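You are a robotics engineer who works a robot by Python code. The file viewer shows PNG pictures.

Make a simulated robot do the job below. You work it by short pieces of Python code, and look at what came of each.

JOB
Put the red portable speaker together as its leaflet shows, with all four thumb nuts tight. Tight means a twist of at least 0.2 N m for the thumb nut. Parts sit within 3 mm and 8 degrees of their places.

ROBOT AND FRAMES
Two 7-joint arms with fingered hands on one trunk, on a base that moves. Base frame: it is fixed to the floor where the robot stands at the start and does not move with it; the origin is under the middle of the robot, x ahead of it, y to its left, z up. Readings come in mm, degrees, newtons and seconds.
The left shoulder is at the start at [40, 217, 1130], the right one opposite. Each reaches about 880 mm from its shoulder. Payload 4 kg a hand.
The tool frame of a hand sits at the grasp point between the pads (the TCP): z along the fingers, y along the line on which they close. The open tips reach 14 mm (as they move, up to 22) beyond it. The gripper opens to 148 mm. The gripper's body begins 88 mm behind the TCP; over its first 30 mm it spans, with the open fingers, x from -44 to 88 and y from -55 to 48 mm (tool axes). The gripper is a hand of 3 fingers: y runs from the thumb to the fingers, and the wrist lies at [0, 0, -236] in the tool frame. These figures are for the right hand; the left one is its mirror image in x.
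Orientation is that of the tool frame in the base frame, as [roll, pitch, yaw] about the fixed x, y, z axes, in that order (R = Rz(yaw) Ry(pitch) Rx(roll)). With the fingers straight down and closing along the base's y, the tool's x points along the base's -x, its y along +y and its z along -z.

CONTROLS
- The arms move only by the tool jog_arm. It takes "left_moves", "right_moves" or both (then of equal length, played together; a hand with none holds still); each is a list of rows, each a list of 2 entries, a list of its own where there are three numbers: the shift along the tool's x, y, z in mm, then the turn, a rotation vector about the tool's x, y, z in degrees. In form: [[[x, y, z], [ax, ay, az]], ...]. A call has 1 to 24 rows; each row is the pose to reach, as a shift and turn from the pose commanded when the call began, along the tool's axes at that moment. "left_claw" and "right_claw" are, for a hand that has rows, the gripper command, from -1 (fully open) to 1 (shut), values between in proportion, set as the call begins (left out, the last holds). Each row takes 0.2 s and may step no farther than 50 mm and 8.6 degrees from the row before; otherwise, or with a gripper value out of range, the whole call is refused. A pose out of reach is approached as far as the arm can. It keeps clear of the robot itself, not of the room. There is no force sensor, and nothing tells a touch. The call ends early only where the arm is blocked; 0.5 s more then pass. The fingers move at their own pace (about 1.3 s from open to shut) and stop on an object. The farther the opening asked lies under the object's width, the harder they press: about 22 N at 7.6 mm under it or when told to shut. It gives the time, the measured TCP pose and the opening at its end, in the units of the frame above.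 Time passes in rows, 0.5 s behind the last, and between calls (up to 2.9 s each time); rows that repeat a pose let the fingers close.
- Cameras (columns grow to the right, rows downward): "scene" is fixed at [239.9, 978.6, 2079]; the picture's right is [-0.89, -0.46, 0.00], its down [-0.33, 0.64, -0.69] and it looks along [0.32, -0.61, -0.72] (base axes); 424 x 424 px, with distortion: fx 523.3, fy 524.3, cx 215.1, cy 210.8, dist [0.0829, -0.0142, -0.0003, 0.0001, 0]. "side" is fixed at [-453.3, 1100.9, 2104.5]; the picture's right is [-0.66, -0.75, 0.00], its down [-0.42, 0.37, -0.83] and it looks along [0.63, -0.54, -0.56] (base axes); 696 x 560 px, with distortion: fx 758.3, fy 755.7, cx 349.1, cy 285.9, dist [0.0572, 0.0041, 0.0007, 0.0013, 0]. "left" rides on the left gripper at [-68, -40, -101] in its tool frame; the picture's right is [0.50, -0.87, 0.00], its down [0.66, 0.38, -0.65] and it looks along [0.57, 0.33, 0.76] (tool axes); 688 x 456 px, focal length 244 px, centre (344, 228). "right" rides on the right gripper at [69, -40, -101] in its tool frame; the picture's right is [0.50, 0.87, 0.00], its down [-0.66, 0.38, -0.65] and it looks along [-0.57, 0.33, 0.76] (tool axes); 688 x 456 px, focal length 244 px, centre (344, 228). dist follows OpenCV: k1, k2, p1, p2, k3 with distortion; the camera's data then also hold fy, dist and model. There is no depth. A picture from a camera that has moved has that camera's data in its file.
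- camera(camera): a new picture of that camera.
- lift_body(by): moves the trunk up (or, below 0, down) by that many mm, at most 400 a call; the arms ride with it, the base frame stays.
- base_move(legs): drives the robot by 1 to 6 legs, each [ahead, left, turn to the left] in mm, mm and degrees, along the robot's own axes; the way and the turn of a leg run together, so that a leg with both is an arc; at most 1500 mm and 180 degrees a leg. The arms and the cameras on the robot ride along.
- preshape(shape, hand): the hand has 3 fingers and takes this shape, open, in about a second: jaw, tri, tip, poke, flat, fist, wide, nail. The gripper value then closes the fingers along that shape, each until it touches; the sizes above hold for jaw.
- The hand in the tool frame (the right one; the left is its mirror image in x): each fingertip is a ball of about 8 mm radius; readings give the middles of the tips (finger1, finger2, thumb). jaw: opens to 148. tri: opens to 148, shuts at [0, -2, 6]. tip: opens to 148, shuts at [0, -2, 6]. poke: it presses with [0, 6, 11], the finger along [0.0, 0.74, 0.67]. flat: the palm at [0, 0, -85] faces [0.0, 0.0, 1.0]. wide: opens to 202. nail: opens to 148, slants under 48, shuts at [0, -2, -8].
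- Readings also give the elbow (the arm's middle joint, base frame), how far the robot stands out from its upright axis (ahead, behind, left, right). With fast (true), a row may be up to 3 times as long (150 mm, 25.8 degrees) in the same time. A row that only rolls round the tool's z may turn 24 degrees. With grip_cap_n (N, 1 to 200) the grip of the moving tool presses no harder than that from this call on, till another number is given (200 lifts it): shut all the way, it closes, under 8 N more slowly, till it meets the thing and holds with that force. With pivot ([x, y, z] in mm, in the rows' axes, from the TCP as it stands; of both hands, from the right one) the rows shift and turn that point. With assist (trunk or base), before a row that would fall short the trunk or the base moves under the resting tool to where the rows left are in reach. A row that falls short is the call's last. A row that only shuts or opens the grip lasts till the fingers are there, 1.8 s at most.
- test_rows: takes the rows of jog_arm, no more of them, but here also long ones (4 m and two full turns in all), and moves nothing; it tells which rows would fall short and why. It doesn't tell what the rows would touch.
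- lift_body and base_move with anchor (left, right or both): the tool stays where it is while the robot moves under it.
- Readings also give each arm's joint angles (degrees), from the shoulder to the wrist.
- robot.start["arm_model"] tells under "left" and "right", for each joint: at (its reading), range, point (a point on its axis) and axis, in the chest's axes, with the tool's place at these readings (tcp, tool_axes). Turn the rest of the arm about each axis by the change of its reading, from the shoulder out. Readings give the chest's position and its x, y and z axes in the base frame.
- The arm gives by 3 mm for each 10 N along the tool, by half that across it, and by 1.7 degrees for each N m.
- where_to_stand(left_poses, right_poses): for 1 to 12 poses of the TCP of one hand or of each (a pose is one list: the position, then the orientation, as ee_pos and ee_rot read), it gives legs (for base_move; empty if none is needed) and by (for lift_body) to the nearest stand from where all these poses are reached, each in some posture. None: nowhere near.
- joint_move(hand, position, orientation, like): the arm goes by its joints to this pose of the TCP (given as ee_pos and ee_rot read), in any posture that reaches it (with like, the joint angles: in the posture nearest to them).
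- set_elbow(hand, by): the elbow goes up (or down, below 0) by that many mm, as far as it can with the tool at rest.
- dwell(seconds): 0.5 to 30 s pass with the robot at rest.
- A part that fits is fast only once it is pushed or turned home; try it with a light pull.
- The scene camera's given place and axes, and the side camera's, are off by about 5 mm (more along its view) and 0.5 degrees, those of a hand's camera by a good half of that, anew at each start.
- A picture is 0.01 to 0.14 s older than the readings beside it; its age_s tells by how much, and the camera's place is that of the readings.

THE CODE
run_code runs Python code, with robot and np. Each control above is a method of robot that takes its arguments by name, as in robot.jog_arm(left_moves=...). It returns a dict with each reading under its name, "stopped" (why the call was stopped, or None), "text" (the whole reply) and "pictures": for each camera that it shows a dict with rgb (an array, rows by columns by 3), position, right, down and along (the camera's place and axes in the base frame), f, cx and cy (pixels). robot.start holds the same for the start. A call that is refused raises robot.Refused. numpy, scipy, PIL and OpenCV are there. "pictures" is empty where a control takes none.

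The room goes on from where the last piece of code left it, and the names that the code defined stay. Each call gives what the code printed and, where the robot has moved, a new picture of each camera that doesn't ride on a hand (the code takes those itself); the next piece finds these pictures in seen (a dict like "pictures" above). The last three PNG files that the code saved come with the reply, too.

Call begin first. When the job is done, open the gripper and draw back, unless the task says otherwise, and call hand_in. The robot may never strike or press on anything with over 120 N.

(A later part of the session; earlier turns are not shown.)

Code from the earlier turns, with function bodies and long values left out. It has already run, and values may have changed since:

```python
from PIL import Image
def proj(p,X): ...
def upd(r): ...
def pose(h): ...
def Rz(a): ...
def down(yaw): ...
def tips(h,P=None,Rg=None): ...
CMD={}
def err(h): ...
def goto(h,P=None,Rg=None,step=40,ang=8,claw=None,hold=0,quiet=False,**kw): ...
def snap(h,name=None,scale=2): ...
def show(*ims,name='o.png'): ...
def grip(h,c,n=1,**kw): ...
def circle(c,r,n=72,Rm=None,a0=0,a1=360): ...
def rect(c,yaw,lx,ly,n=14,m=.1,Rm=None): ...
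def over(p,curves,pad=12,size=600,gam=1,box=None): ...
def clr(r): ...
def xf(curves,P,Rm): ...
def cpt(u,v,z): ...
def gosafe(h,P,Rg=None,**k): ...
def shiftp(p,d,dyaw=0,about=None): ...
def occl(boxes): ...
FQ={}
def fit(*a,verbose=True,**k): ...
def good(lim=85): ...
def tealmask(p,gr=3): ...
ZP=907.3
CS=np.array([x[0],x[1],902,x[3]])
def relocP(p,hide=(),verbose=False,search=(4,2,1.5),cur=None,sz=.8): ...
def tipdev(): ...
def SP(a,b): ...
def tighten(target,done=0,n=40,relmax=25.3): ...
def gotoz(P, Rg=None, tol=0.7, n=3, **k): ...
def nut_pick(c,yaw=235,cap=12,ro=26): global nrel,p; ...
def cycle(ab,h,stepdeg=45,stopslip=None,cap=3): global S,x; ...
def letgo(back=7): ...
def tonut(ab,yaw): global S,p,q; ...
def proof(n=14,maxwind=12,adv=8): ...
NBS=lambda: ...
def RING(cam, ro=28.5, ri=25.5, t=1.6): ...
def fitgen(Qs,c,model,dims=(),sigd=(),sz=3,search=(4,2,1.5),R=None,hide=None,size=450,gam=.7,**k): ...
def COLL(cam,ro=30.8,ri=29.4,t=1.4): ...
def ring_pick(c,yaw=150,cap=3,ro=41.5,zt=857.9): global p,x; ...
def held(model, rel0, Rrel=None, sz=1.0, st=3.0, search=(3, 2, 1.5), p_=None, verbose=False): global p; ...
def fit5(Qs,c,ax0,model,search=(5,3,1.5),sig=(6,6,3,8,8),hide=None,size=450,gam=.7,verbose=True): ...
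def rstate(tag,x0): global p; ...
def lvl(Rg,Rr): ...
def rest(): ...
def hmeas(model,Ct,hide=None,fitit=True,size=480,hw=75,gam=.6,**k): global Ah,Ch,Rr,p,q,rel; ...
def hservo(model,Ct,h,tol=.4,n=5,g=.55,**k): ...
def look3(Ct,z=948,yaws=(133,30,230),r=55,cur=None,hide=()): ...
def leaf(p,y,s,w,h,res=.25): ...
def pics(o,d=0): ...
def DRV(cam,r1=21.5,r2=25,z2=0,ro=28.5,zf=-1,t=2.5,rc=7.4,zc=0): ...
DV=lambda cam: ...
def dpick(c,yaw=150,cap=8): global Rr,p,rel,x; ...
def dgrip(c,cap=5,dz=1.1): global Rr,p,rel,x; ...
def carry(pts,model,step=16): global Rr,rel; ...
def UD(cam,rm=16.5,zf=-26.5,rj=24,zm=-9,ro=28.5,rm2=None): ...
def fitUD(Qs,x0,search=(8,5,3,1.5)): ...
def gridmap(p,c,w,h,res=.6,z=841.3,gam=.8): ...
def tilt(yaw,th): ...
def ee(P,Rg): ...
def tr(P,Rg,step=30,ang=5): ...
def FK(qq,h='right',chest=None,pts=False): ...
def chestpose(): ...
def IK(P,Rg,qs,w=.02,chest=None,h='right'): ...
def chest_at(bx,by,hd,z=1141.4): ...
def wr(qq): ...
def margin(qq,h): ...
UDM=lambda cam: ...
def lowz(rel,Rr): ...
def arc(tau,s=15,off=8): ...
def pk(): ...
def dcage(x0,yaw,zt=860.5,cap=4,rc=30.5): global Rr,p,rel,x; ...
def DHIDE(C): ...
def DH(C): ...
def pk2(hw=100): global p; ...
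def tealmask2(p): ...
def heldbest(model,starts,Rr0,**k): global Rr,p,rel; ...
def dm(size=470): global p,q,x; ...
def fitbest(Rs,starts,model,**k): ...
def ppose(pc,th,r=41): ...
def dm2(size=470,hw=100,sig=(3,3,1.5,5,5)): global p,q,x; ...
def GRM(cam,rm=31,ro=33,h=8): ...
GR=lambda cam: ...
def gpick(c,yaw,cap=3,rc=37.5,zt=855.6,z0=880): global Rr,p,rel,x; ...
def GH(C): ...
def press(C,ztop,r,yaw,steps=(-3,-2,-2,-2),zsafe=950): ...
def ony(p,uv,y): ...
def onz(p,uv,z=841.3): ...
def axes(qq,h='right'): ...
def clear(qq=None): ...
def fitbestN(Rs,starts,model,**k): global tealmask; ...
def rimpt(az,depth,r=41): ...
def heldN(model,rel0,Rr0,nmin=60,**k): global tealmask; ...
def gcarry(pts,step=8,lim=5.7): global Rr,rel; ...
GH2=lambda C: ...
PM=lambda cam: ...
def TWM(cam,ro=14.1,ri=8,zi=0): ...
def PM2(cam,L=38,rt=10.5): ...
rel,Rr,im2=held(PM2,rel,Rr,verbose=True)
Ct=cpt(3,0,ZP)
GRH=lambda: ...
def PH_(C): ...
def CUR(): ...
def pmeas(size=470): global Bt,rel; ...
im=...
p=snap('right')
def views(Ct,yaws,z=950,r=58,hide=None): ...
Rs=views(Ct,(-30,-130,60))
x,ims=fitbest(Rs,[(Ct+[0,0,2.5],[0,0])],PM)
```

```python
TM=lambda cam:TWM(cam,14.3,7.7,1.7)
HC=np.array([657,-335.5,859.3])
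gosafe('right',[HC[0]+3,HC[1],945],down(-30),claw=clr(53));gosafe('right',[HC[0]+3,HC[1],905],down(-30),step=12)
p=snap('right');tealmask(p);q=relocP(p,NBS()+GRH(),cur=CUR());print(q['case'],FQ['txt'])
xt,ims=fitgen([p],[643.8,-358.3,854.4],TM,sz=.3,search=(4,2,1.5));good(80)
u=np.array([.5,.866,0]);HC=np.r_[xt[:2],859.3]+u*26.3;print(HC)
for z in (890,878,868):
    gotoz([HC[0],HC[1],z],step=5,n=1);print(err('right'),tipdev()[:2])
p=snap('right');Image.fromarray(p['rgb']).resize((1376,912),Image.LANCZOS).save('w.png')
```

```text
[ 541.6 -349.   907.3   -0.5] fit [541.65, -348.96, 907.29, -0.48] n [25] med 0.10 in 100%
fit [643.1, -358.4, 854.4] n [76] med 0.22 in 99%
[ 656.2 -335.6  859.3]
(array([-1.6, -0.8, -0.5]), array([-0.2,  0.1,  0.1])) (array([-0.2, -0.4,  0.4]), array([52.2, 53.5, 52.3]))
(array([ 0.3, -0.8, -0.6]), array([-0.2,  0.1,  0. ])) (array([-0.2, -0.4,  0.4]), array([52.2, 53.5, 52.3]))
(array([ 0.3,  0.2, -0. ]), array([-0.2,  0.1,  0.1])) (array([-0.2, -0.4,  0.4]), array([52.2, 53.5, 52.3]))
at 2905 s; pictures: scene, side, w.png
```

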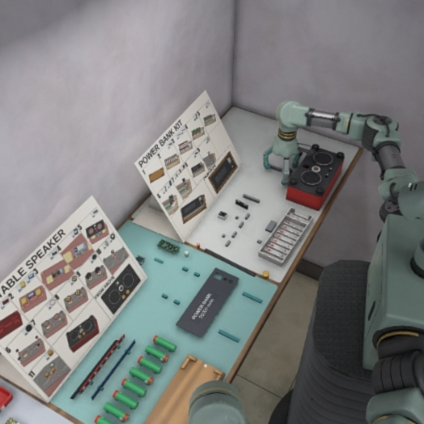

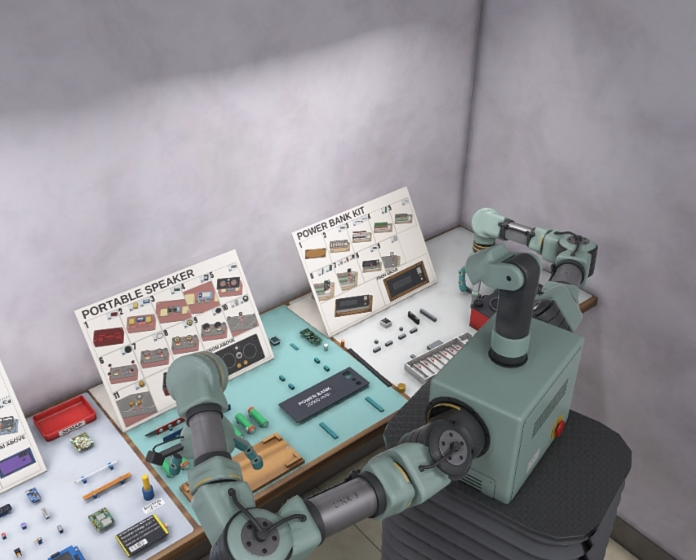

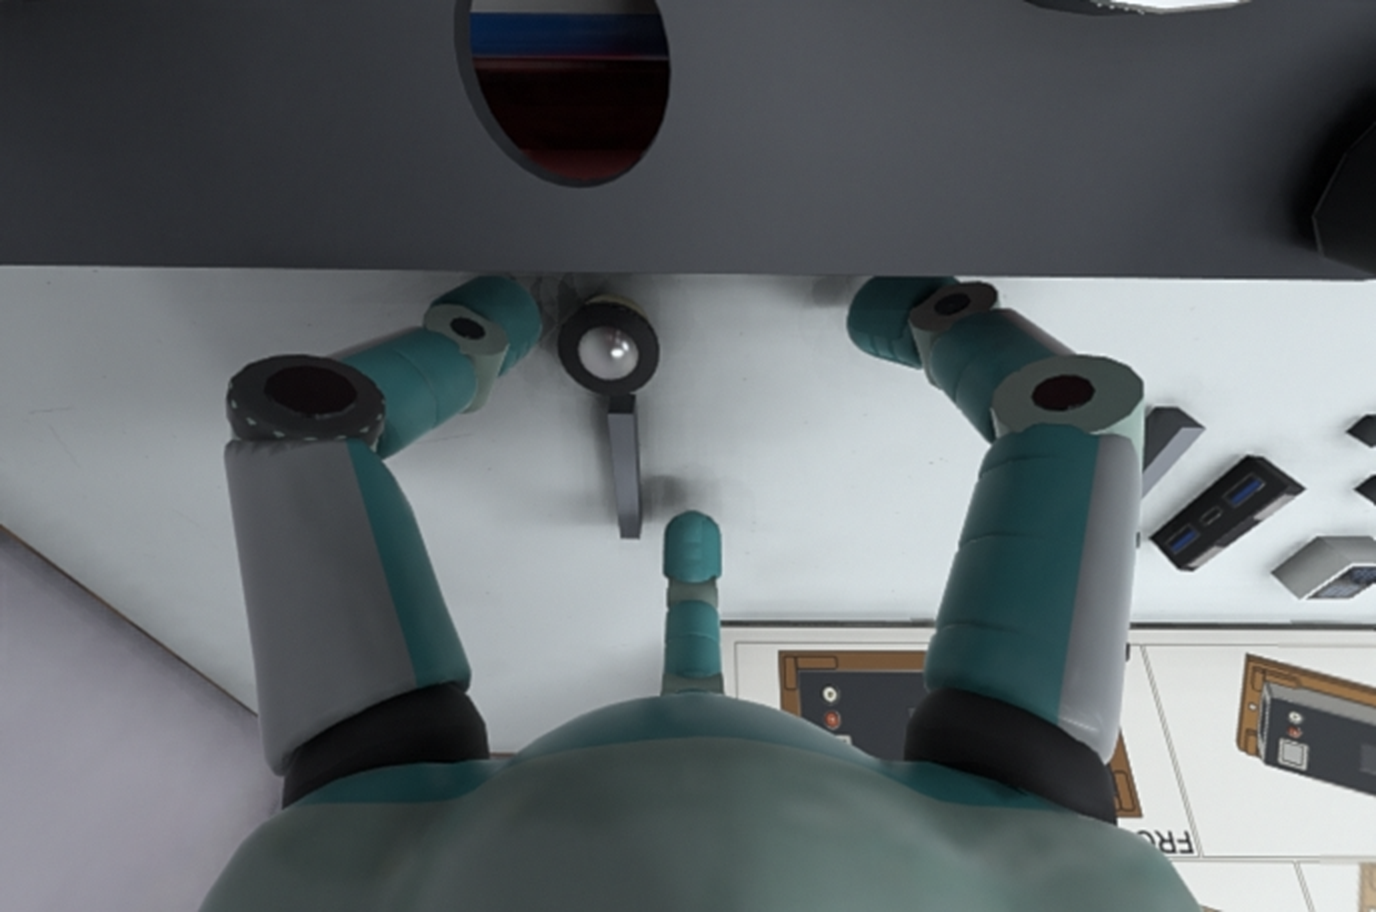

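```python
gotoz(HC,step=3,n=2);print(err('right'),tips('right'))
ims=[];xt=np.array(xt)
def ttrack(guess):
    global xt,p
    p=snap('right');tealmask(p);best=None
    for d in ([0,0],[2,2],[-2,2],[2,-2],[-2,-2]):
        xx,im=fitgen([p],np.r_[np.array(guess[:2])+d,854.4],TM,sz=.2,search=(4,2,1.5),verbose=False);sc=FQ['in']*int(FQ['txt'].split(' n [')[1].split(']')[0])
        if best is None or sc>best[0]: best=(sc,xx,FQ['txt'])
    xt=best[1];T=tips('right')[2];v=xt[:2]-T[:2];print(best[2],'| from thumb: dist %.1f az %.0f'%(np.linalg.norm(v),np.degrees(np.arctan2(v[1],v[0]))),tipdev()[1])
    ims.append(over(p,xf(TM(0),xt,np.eye(3)),box=(320,175,70),size=460,gam=.7))
ttrack(xt)
for r_,dd in ((44,3.5),(38,6),(32,6)):
    grip('right',clr(r_),3,grip_cap_n=4);ttrack(xt+u*dd)
show(*ims)
```

```text
(array([ 0.3,  0.2, -0.1]), array([-0.2,  0.1,  0. ])) [[ 630.  -290.5  853.1]
 [ 709.8 -335.2  852.8]
 [ 629.8 -380.7  854.5]]
fit [642.78, -358.14, 854.42] n [75] med 0.39 in 99% | from thumb: dist 26.0 az 60 [52.2 53.5 52.3]
fit [645.14, -354.14, 854.45] n [74] med 0.34 in 95% | from thumb: dist 22.1 az 64 [43.6 44.  43.7]
fit [648.65, -348.44, 854.43] n [73] med 0.31 in 95% | from thumb: dist 23.1 az 61 [38.1 37.8 37.9]
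fit [651.74, -343.09, 854.43] n [71] med 0.29 in 93% | from thumb: dist 23.8 az 61 [31.9 32.8 32.6]
at 2910 s; pictures: scene, side, o.png
```

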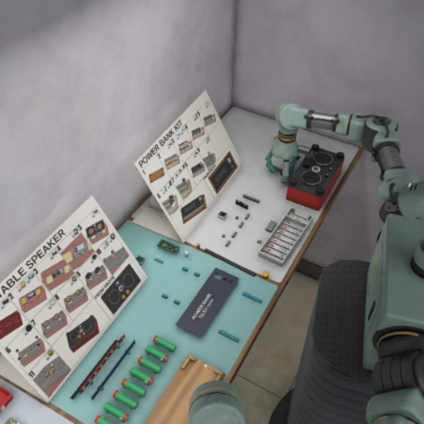

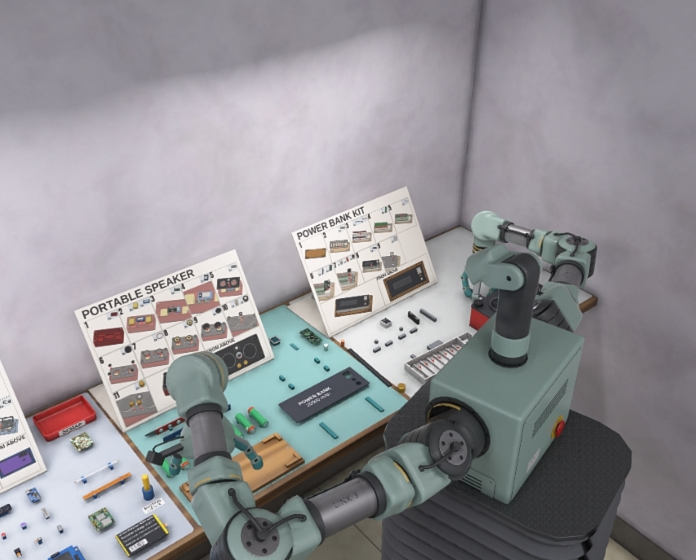

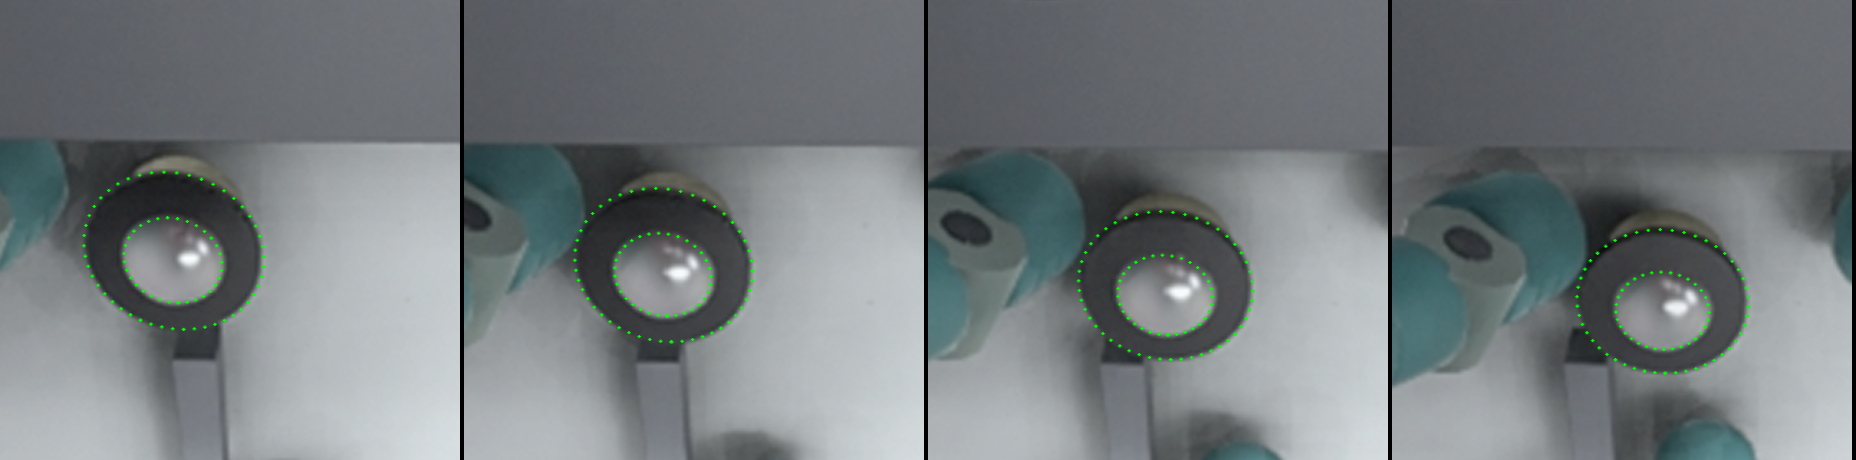

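```python
ims=[];grip('right',clr(26),3,grip_cap_n=4);ttrack(xt+u*6)
grip('right',clr(30),2);goto('right',CMD['right'][0]+[1,1,30],step=6);Qs=[]
for P,yw in (([660,-337,905],-30),([665,-300,895],-120),([665,-375,895],60)):
    gosafe('right',[P[0],P[1],925],down(yw),claw=clr(30));gosafe('right',P,down(yw),step=12);Qs.append(snap('right'));tealmask(Qs[-1]);gosafe('right',[P[0],P[1],925],down(yw))
def TW2(cam,ro=14.2,t=2.5,rb=10.5,h=14,ri=7.7,zi=0):
    a=np.degrees(np.arctan2(cam[1],cam[0]))
    return [circle([0,0,0],ro,30,a0=a+95,a1=a+265),circle([0,0,-t],ro,24,a0=a-65,a1=a+65),circle([0,0,-h],rb,16,a0=a-45,a1=a+45),circle([0,0,zi],ri,16,a0=a-70,a1=a+70)]
x,ims=fitgen(Qs,xt+[0,0,.5],TW2,dims=[14.1,2.5,10.5,14.5,7.7,0],sigd=[.3,2,.5,2,.5,.3],search=(4,2,1.5),size=600);show(*ims)
```

```text
fit [654.15, -338.62, 854.43] n [64] med 0.34 in 95% | from thumb: dist 22.6 az 62 [27.  27.7 26.2]
fit [654.38, -338.35, 855.5, 13.91, 1.94, 10.17, 14.3, 7.53, 0.07] n [80, 76, 83] med 0.16 in 96%
at 2929 s; pictures: scene, side, o.png
```

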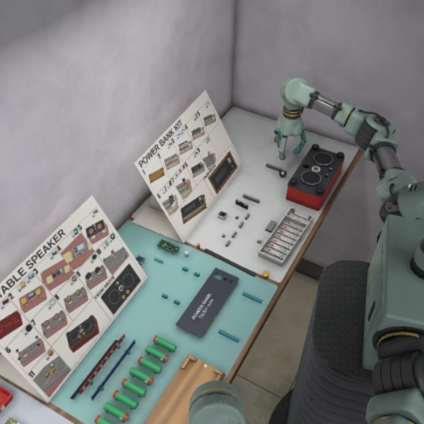

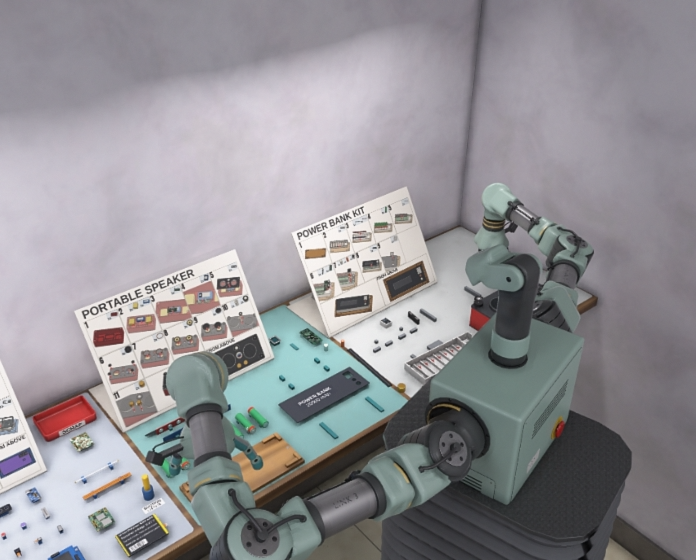

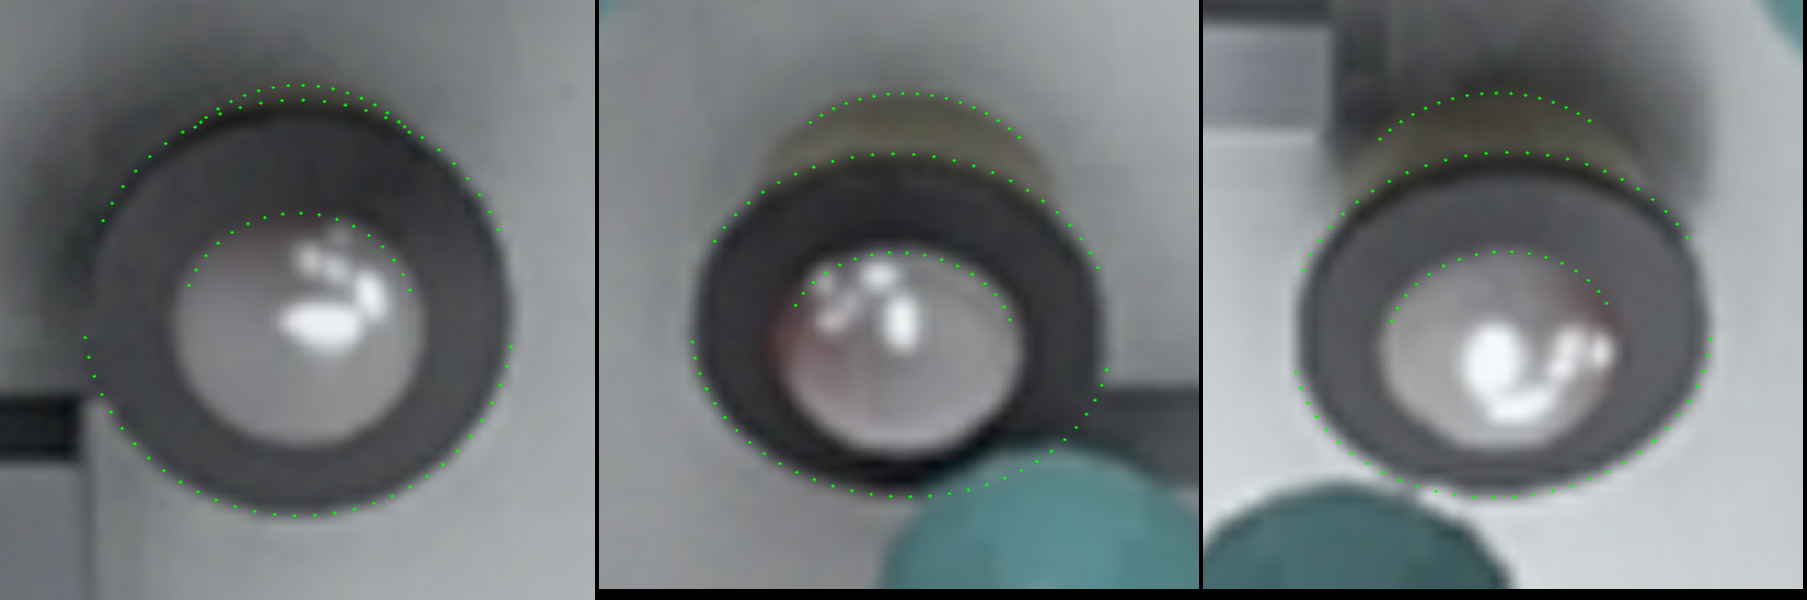

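```python
XTW=x[:3].copy();TM2=lambda cam:TW2(cam,13.95,2,10.2,14.3,7.53,0)
gosafe('right',[XTW[0]+2,XTW[1],925],down(-30),claw=clr(27));gosafe('right',[XTW[0]+1,XTW[1],875],down(-30),step=12);grip('right',clr(27),1,grip_cap_n=2)
gotoz([XTW[0],XTW[1],860.1],step=4,tol=.5)
for k in range(3):
    p=snap('right');tealmask(p);x,ims=fitgen([p],XTW,TM2,sz=.15,search=(3,1.5),verbose=False);d=x[:3]-p['T'][0]+[0,0,4.6];print(d,FQ['txt'],tips('right')[:,2])
    if np.abs(d).max()<.6 or k==2: break
    goto('right',CMD['right'][0]+d*.6,quiet=True)
grip('right',clr(18.8),6,grip_cap_n=2);print(tipdev(),err('right')[0])
rel,Rr,im0,ok=heldN(TM2,np.array([0,.5,4.6]),pose('right')[1].T,nmin=40,sz=.4,st=2)
goto('right',CMD['right'][0]+[0,0,5],step=2);rel,Rr,im,ok=heldN(TM2,rel,Rr,nmin=40,sz=1,st=2,search=(4,2,1.5))
upd(robot.dwell(seconds=4));rel,Rr,im2,ok=heldN(TM2,rel,Rr,nmin=40,sz=1,st=2,search=(4,2,1.5));show(im0,im,im2)
```

```text
[-0.7 -1.  -0.5] fit [653.68, -339.01, 855.53] n [73] med 0.20 in 89% [853.7 853.8 853.9]
[-0.5 -0.   0.2] fit [653.69, -338.34, 855.52] n [70] med 0.17 in 90% [852.7 852.8 852.9]
(array([-0.9,  0.8, -0.6]), array([20.8, 20.1, 19.8]), array([6.3, 5.9, 5.5])) [ 0.  -0.1 -0.9]
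rel [-1.53, 0.07, 4.57] tilt(world x,y) [2.3 0.2] [58] med 0.39 in 79% [20.8 20.1 19.8]
rel [-0.46, -0.08, 3.9] tilt(world x,y) [ 6.4 -0.6] [62] med 0.30 in 90% [20.8 20.1 19.8]
rel [-0.07, -0.39, 3.22] tilt(world x,y) [ 7.6 -1.2] [63] med 0.26 in 92% [20.8 20.1 19.8]
at 2943 s; pictures: scene, side, o.png
```

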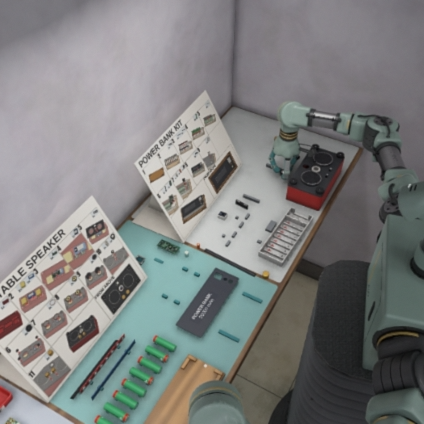

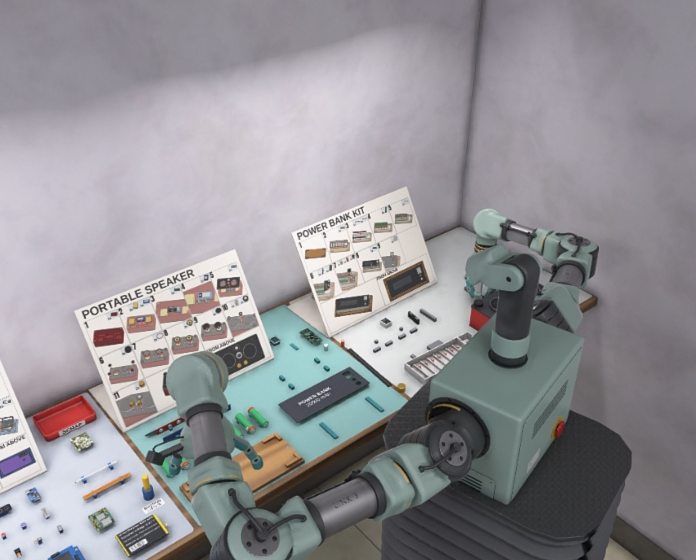

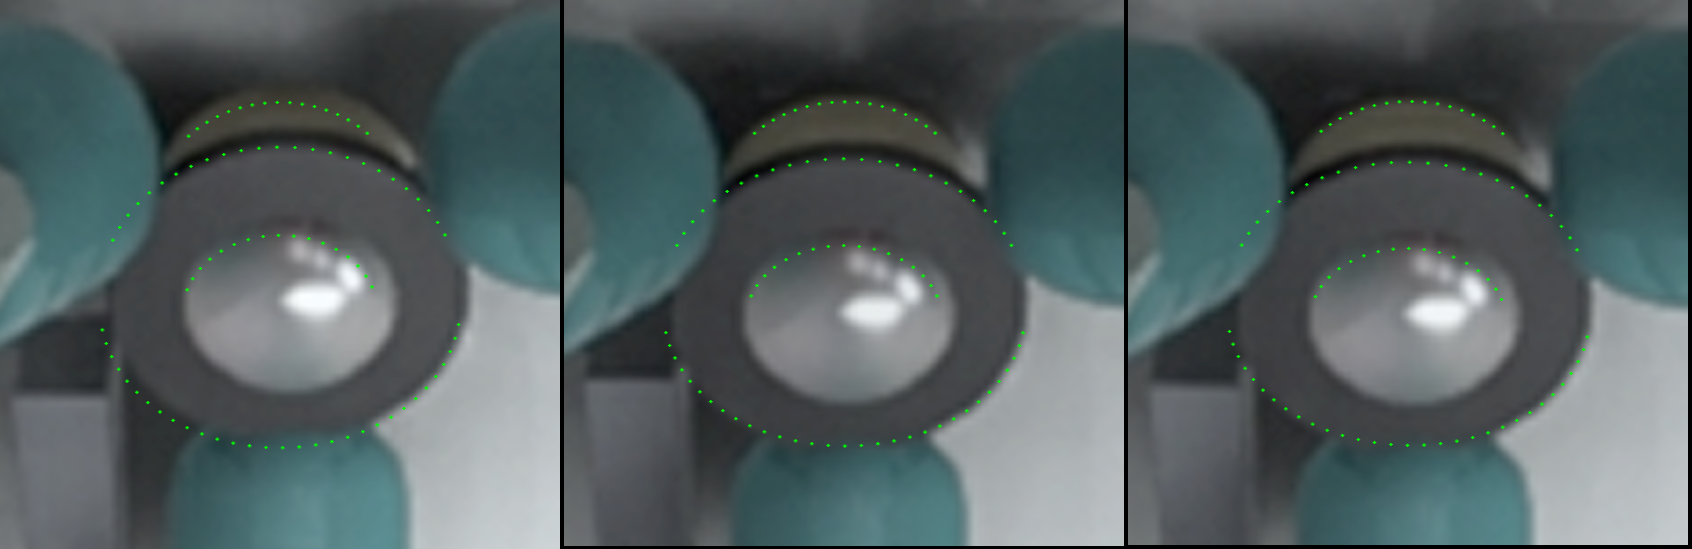

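```python
def TM3(cam):
    a=np.degrees(np.arctan2(cam[1],cam[0]))
    return [circle([0,0,0],13.9,36,a0=a+80,a1=a+280),circle([0,0,-2.2],13.9,20,a0=a-45,a1=a+45),circle([0,0,-14.6],10.4,20,a0=a-50,a1=a+50)]
ims=[]
for r0 in ([0.3,-.5,4.3],[.8,-.6,4.0]):
    rel,Rr,im,ok=heldN(TM3,np.array(r0),pose('right')[1].T,nmin=40,sz=.3,st=1.5,search=(1.5,1.2));ims.append(im)
show(*ims)
```

```text
rel [0.18, -0.12, 4.24] tilt(world x,y) [0.7 0.3] [54] med 0.07 in 100% [20.8 20.1 19.8]
rel [0.31, -0.23, 3.97] tilt(world x,y) [0.7 0.3] [54] med 0.05 in 100% [20.8 20.1 19.8]
at 2943 s; pictures: o.png
```

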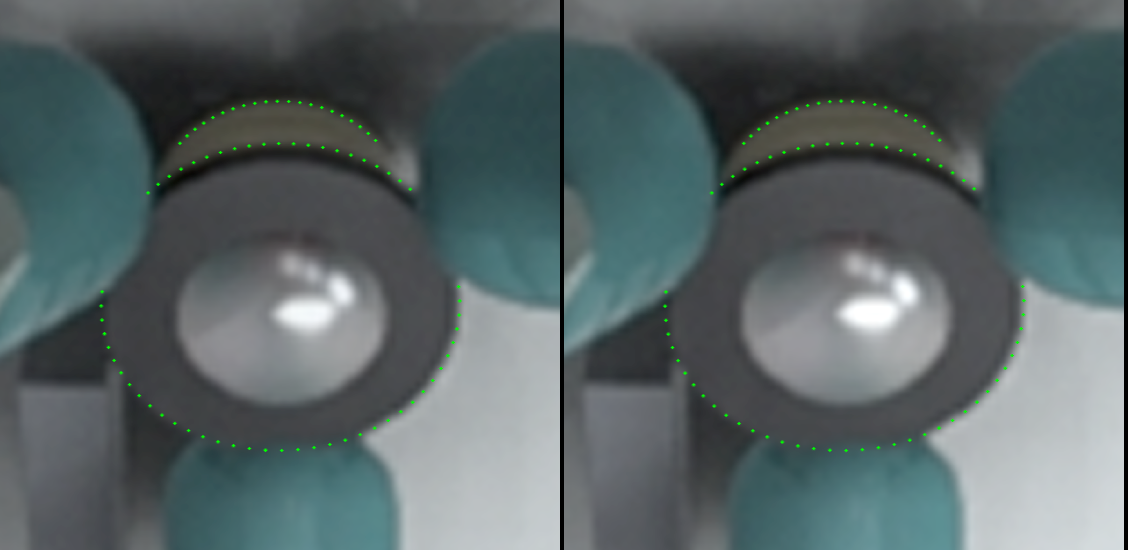

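```python
Ct=cpt(38,0,ZP);REL0=rel.copy()
for P in ([655,-340,940],[Ct[0],Ct[1],940]):
    gosafe('right',P,down(-30),step=8);rel,Rr,im,ok=heldN(TM3,rel,Rr,nmin=30,sz=.3,st=1.5,search=(2,1.2));assert ok
def TH(C): return GRH()+[(C,np.eye(3),[-14,-14,-3],[14,14,4]),(C,np.eye(3),[-11,-11,-15],[11,11,0]),(cpt(3,0,ZP),np.eye(3),[-14,-14,0],[14,14,4])]
ims=hservo(TM3,Ct,17.5,tol=.35,n=6,fitit=False,hide=TH,hw=70,size=700);show(im,ims[-1])
```

```text
rel [0.2, -0.1, 4.09] tilt(world x,y) [0.  0.6] [54] med 0.16 in 100% [20.8 20.1 19.8]
rel [0.3, -0.08, 4.15] tilt(world x,y) [0.4 0.5] [50] med 0.09 in 100% [20.8 20.1 19.8]
part-target [-0.18, 0.51, 29.27] tilt [0.4 0.5] rel [ 0.3 -0.1  4.1]  | case [ 0.3 -0.1 -0.5 -0.1] [45] med 0.13 in 98% tipz [934.5 934.7 935.2] ez 0.4 [20.8 20.1 19.8]
part-target [-0.26, -0.03, 18.15] tilt [0.6 0.6] rel [ 0.3 -0.1  4.1]  | case [-0.1  0.   0.1 -0.3] [39] med 0.13 in 92% tipz [923.4 923.5 924.1] ez -0.6 [20.8 20.1 19.8]
at 2949 s; pictures: scene, side, o.png
```

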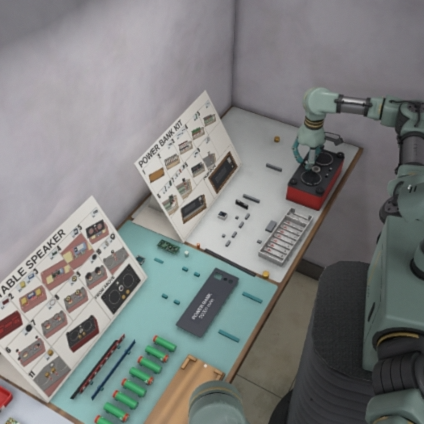

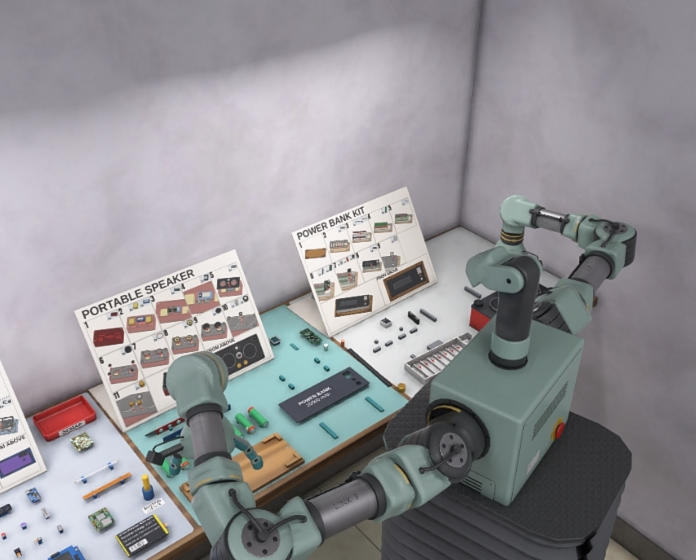

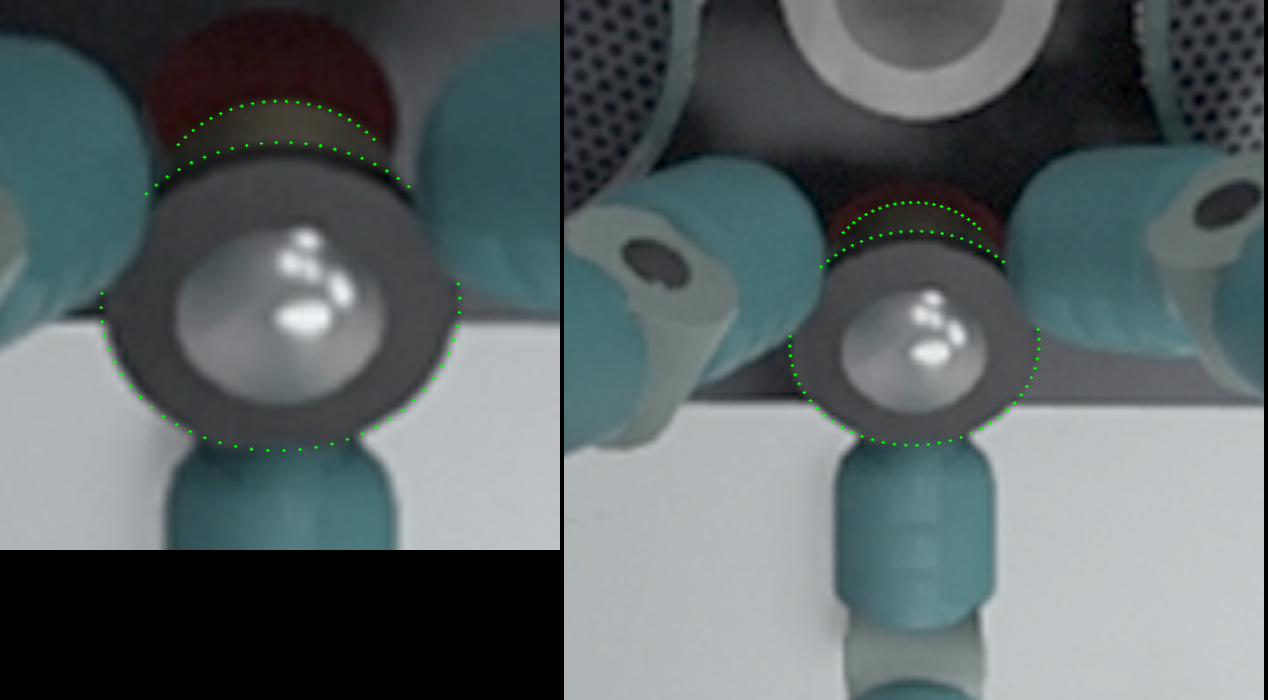

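```python
ims=hservo(TM3,Ct,15.8,tol=.35,n=4,fitit=False,hide=TH,hw=70,size=470)[-1:]
for dz in (-2.5,-2.3):
    d=Ct-Ch;goto('right',CMD['right'][0]+[d[0]*.5,d[1]*.5,dz],step=1.5,quiet=True);ims.append(hmeas(TM3,Ct,fitit=False,hide=TH,hw=70,size=470))
show(*ims)
```

```text
part-target [-0.25, -0.03, 18.15] tilt [0.6 0.6] rel [ 0.3 -0.1  4.1]  | case [-0.1  0.   0.1 -0.3] [39] med 0.14 in 92% tipz [923.4 923.5 924.1] ez -0.6 [20.8 20.1 19.8]
part-target [-0.34, 0.13, 17.5] tilt [0.5 0.5] rel [ 0.3 -0.1  4.1]  | case [ 0.  -0.1 -0.1 -0.2] [39] med 0.10 in 92% tipz [922.7 922.9 923.5] ez -0.1 [20.8 20.1 19.8]
part-target [0.67, 0.42, 15.63] tilt [0.5 0.5] rel [ 0.3 -0.1  4.1]  | case [-0.5 -0.1  0.3 -0.1] [40] med 0.13 in 92% tipz [920.9 921.1 921.6] ez -0.4 [20.8 20.1 19.8]
part-target [0.14, 0.43, 15.72] tilt [0.5 0.5] rel [ 0.3 -0.1  4.1]  | case [-0.3 -0.2  0.3 -0.2] [38] med 0.12 in 95% tipz [921.  921.1 921.7] ez -0.5 [20.8 20.1 19.8]
part-target [-0.23, -0.33, 13.97] tilt [0.4 0.6] rel [ 0.3 -0.1  4.1]  | case [-0.2 -0.2 -0.2 -0.1] [38] med 0.12 in 95% tipz [919.3 919.4 919.9] ez 0.3 [19.5 19.7 19.8]
part-target [0.04, -0.37, 10.94] tilt [0.5 0.7] rel [ 0.3 -0.1  4.1]  | case [-0.2 -0.5  0.5 -0.2] [39] med 0.12 in 90% tipz [917.3 917.5 917.3] ez -0.5 [18.  17.8 19.5]
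at 2953 s; pictures: scene, side, o.png
```

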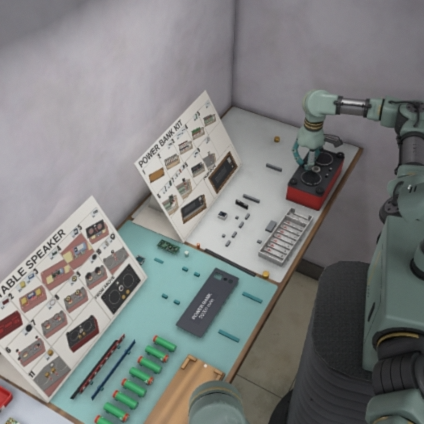

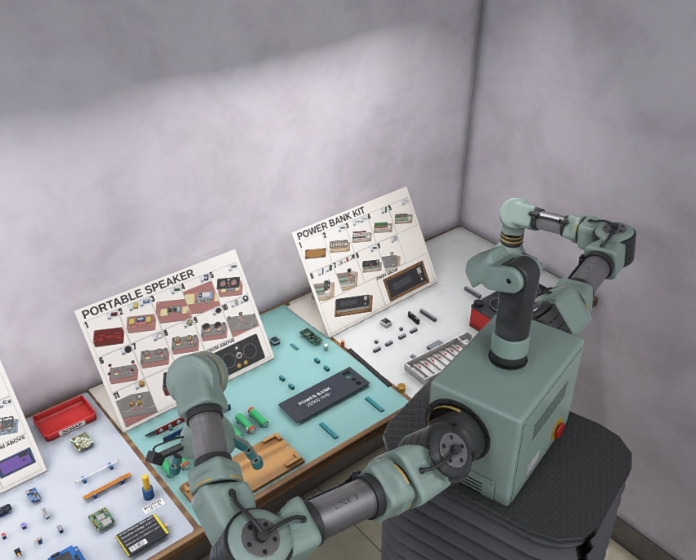

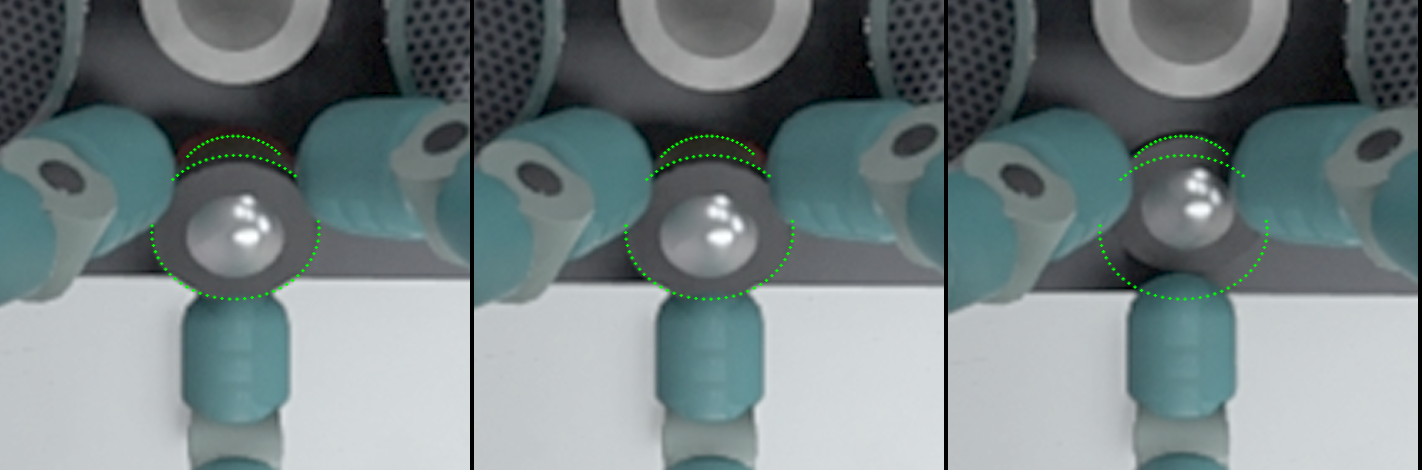

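```python
goto('right',CMD['right'][0]+[0,0,22],step=5)
press(Ct,ZP+2.2,13,-30,steps=(-3,-2,-2),zsafe=945)
Rs=views(Ct,(-30,-130,60),z=945);TD=lambda cam:TM3(cam)[:1]+[circle([0,0,0],7.6,20,a0=np.degrees(np.arctan2(cam[1],cam[0]))-80,a1=np.degrees(np.arctan2(cam[1],cam[0]))+80),TM3(cam)[1]]
x,ims=fitgen(Rs,Ct+[0,0,2.2],TD,search=(2,1.5),size=560,gam=.5);print(x[:3]-Ct);show(*ims)
```

```text
[(919.8, 0.5), (919.5, 2.2), (918.7, 3.2)] (array([0.1, 0.8, 0.3]), array([12.8, 12.5, 13. ]), array([6.1, 4.8, 6.4]))
[ 541.9 -349.5  907.7   -0.6] [53] med 0.15 in 92%
[ 541.6 -348.3  907.5   -0.4] [63] med 0.22 in 87%
[ 542.2 -351.   907.5   -0.3] [64] med 0.17 in 92%
fit [580.34, -349.56, 912.36] n [71, 75, 57] med 0.26 in 76%
[0.  0.  5.1]
at 2972 s; pictures: scene, side, o.png
```

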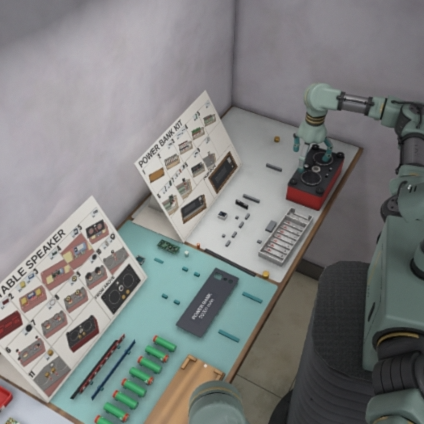

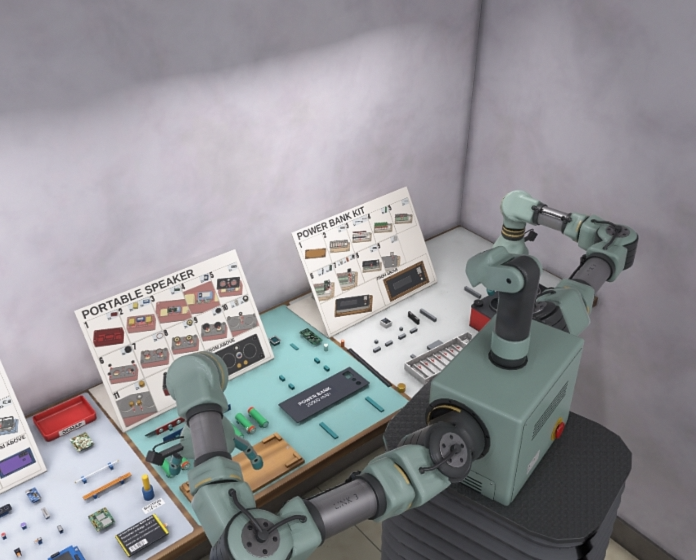

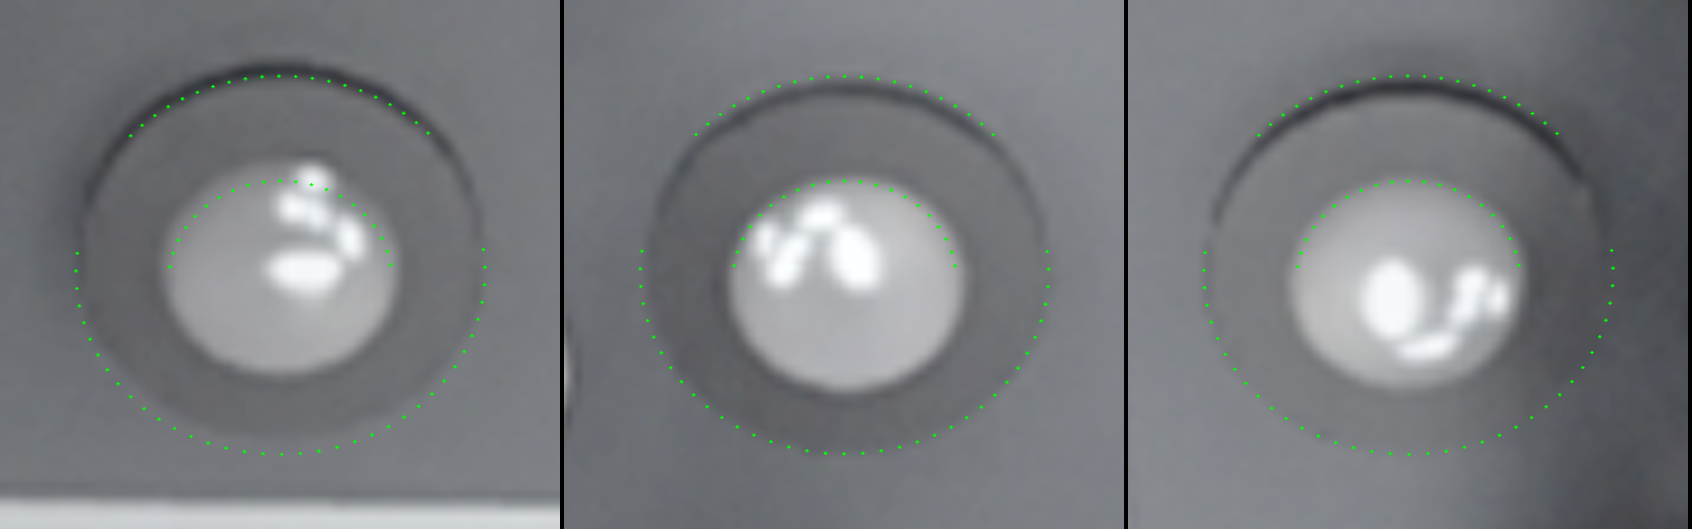

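```python
def probe(C,ztop,r,yaw,zsafe=945,n=5):
    gosafe('right',[C[0],C[1],zsafe],down(yaw),claw=clr(r));grip('right',clr(r),2)
    gotoz([C[0],C[1],ztop+14+3.5],step=6);out=[]
    for i in range(n):
        goto('right',CMD['right'][0]+[0,0,-1.5],quiet=True);out.append((float(round(pose('right')[0][2],1)),float(round(err('right')[0][2],1))))
        if out[-1][1]>4: break
    print(out);goto('right',CMD['right'][0]+[0,0,28],step=8);return out
probe(cpt(-25,0,ZP),ZP,13,30,n=6);probe(cpt(3,0,ZP),ZP+3,11.5,30,n=6);probe(cpt(38,0,ZP),ZP+3,13,-30,n=6)
gosafe('right',[640,-349,950],down(-90),claw=clr(75));gosafe('right',[665,-349,925],down(-190));gosafe('right',[690,-349,880],down(-190),step=15);p=snap('right');print(p['position'])
c=cpt(20,0,ZP+2);show(over(p,[np.array([c])],box=(*proj(p,c),70,35),size=1500,gam=.55))
```

```text
[(923.7, -0.7), (922.9, 0.0), (921.7, 0.3), (921.4, 1.5), (921.2, 2.8), (922.1, 5.2)]
[(926.7, 0.4), (924.9, 0.1), (925.1, 1.8), (924.9, 3.1), (925.3, 5.0)]
[(926.9, -0.7), (923.7, -2.4), (923.4, -1.2), (923.2, 0.1), (924.3, 2.7), (924.4, 4.3)]
[ 765.7 -320.4  986.5]
at 3005 s; pictures: scene, side, o.png
```

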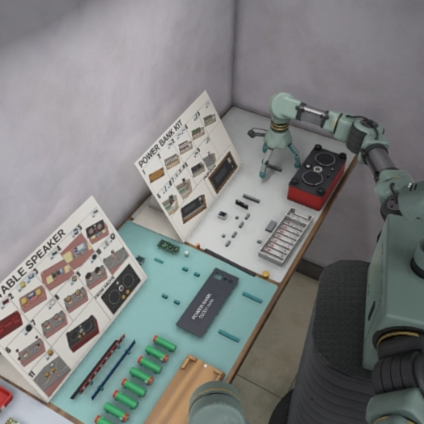

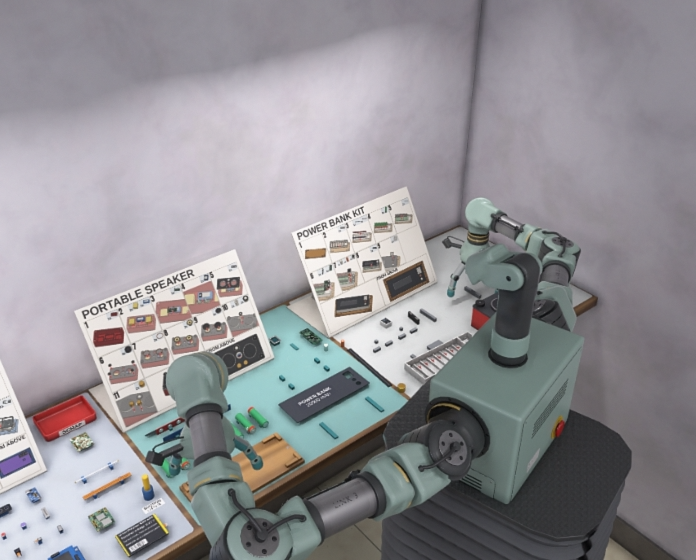

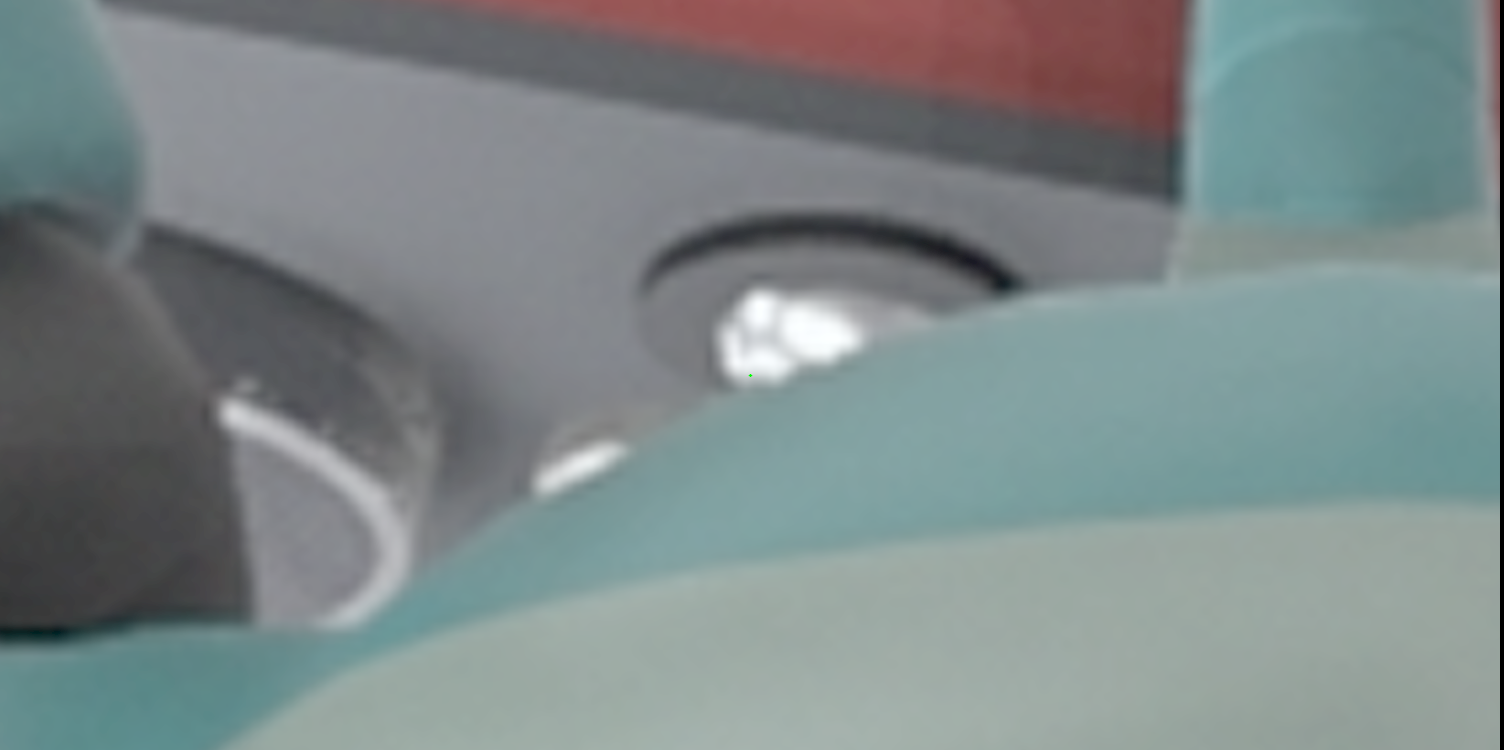

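```python
gosafe('right',[690,-349,955],down(-190),step=15)
Qs=[];C0=cpt(-35,0,ZP)
for yw in (-190,-120,-30,60):
    gosafe('right',[C0[0],C0[1],945],down(yw),claw=clr(60));Qs.append(snap('right'));tealmask(Qs[-1])
FEAT=dict(gl=[.5,54.9,9.75,30.85],gr=[.1,-55.15,9.8,30.85],port=[2.9,-.1,3.7,8.6])
def reloc2(p,hide=(),search=(3,1.5),keys=None,sz=1.5,edges=True):
    ks=keys or list(FEAT);cur=[circle(FEAT[k][:3],FEAT[k][3],int(20+FEAT[k][3]*2)) for k in ks]+(rect([0,0,0],0,120,230,20) if edges else [])
    m=lambda x:xf(cur,x[:3],Rz(x[3]));x=fit(m,[CS[0],CS[1],ZP,CS[3]],[p],sig=[5,5,sz,1.],search=search,vis=occl(list(hide)+NBS()),verbose=False)
    q=shiftp(p,np.array([CS[0],CS[1],ZP])-x[:3],CS[3]-x[3],x[:3]);q['case']=x;return q
Rs=[]
for v in Qs:
    q=reloc2(v,edges=False,search=(4,2,1.5));tealmask(q);Rs.append(q);print(q['case'],FQ['txt'])
show(*[over(q,[np.array([cpt(-41,s*17,ZP+10.7)]) for s in (1,-1)],box=(*proj(q,cpt(-41,0,ZP+5)),55),size=470,gam=.7) for q in Rs])
```

```text
[ 541.5 -349.5  906.4    0.1] fit [541.52, -349.53, 906.43, 0.05] n [103] med 0.44 in 77%
[ 541.6 -348.8  908.2   -0.8] fit [541.64, -348.8, 908.24, -0.78] n [92] med 0.43 in 84%
[ 541.  -349.9  907.1    0.2] fit [541.04, -349.94, 907.11, 0.21] n [133] med 0.47 in 74%
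[ 540.8 -348.9  907.1    0.4] fit [540.85, -348.89, 907.1, 0.36] n [113] med 0.41 in 79%
at 3017 s; pictures: scene, side, o.png
```

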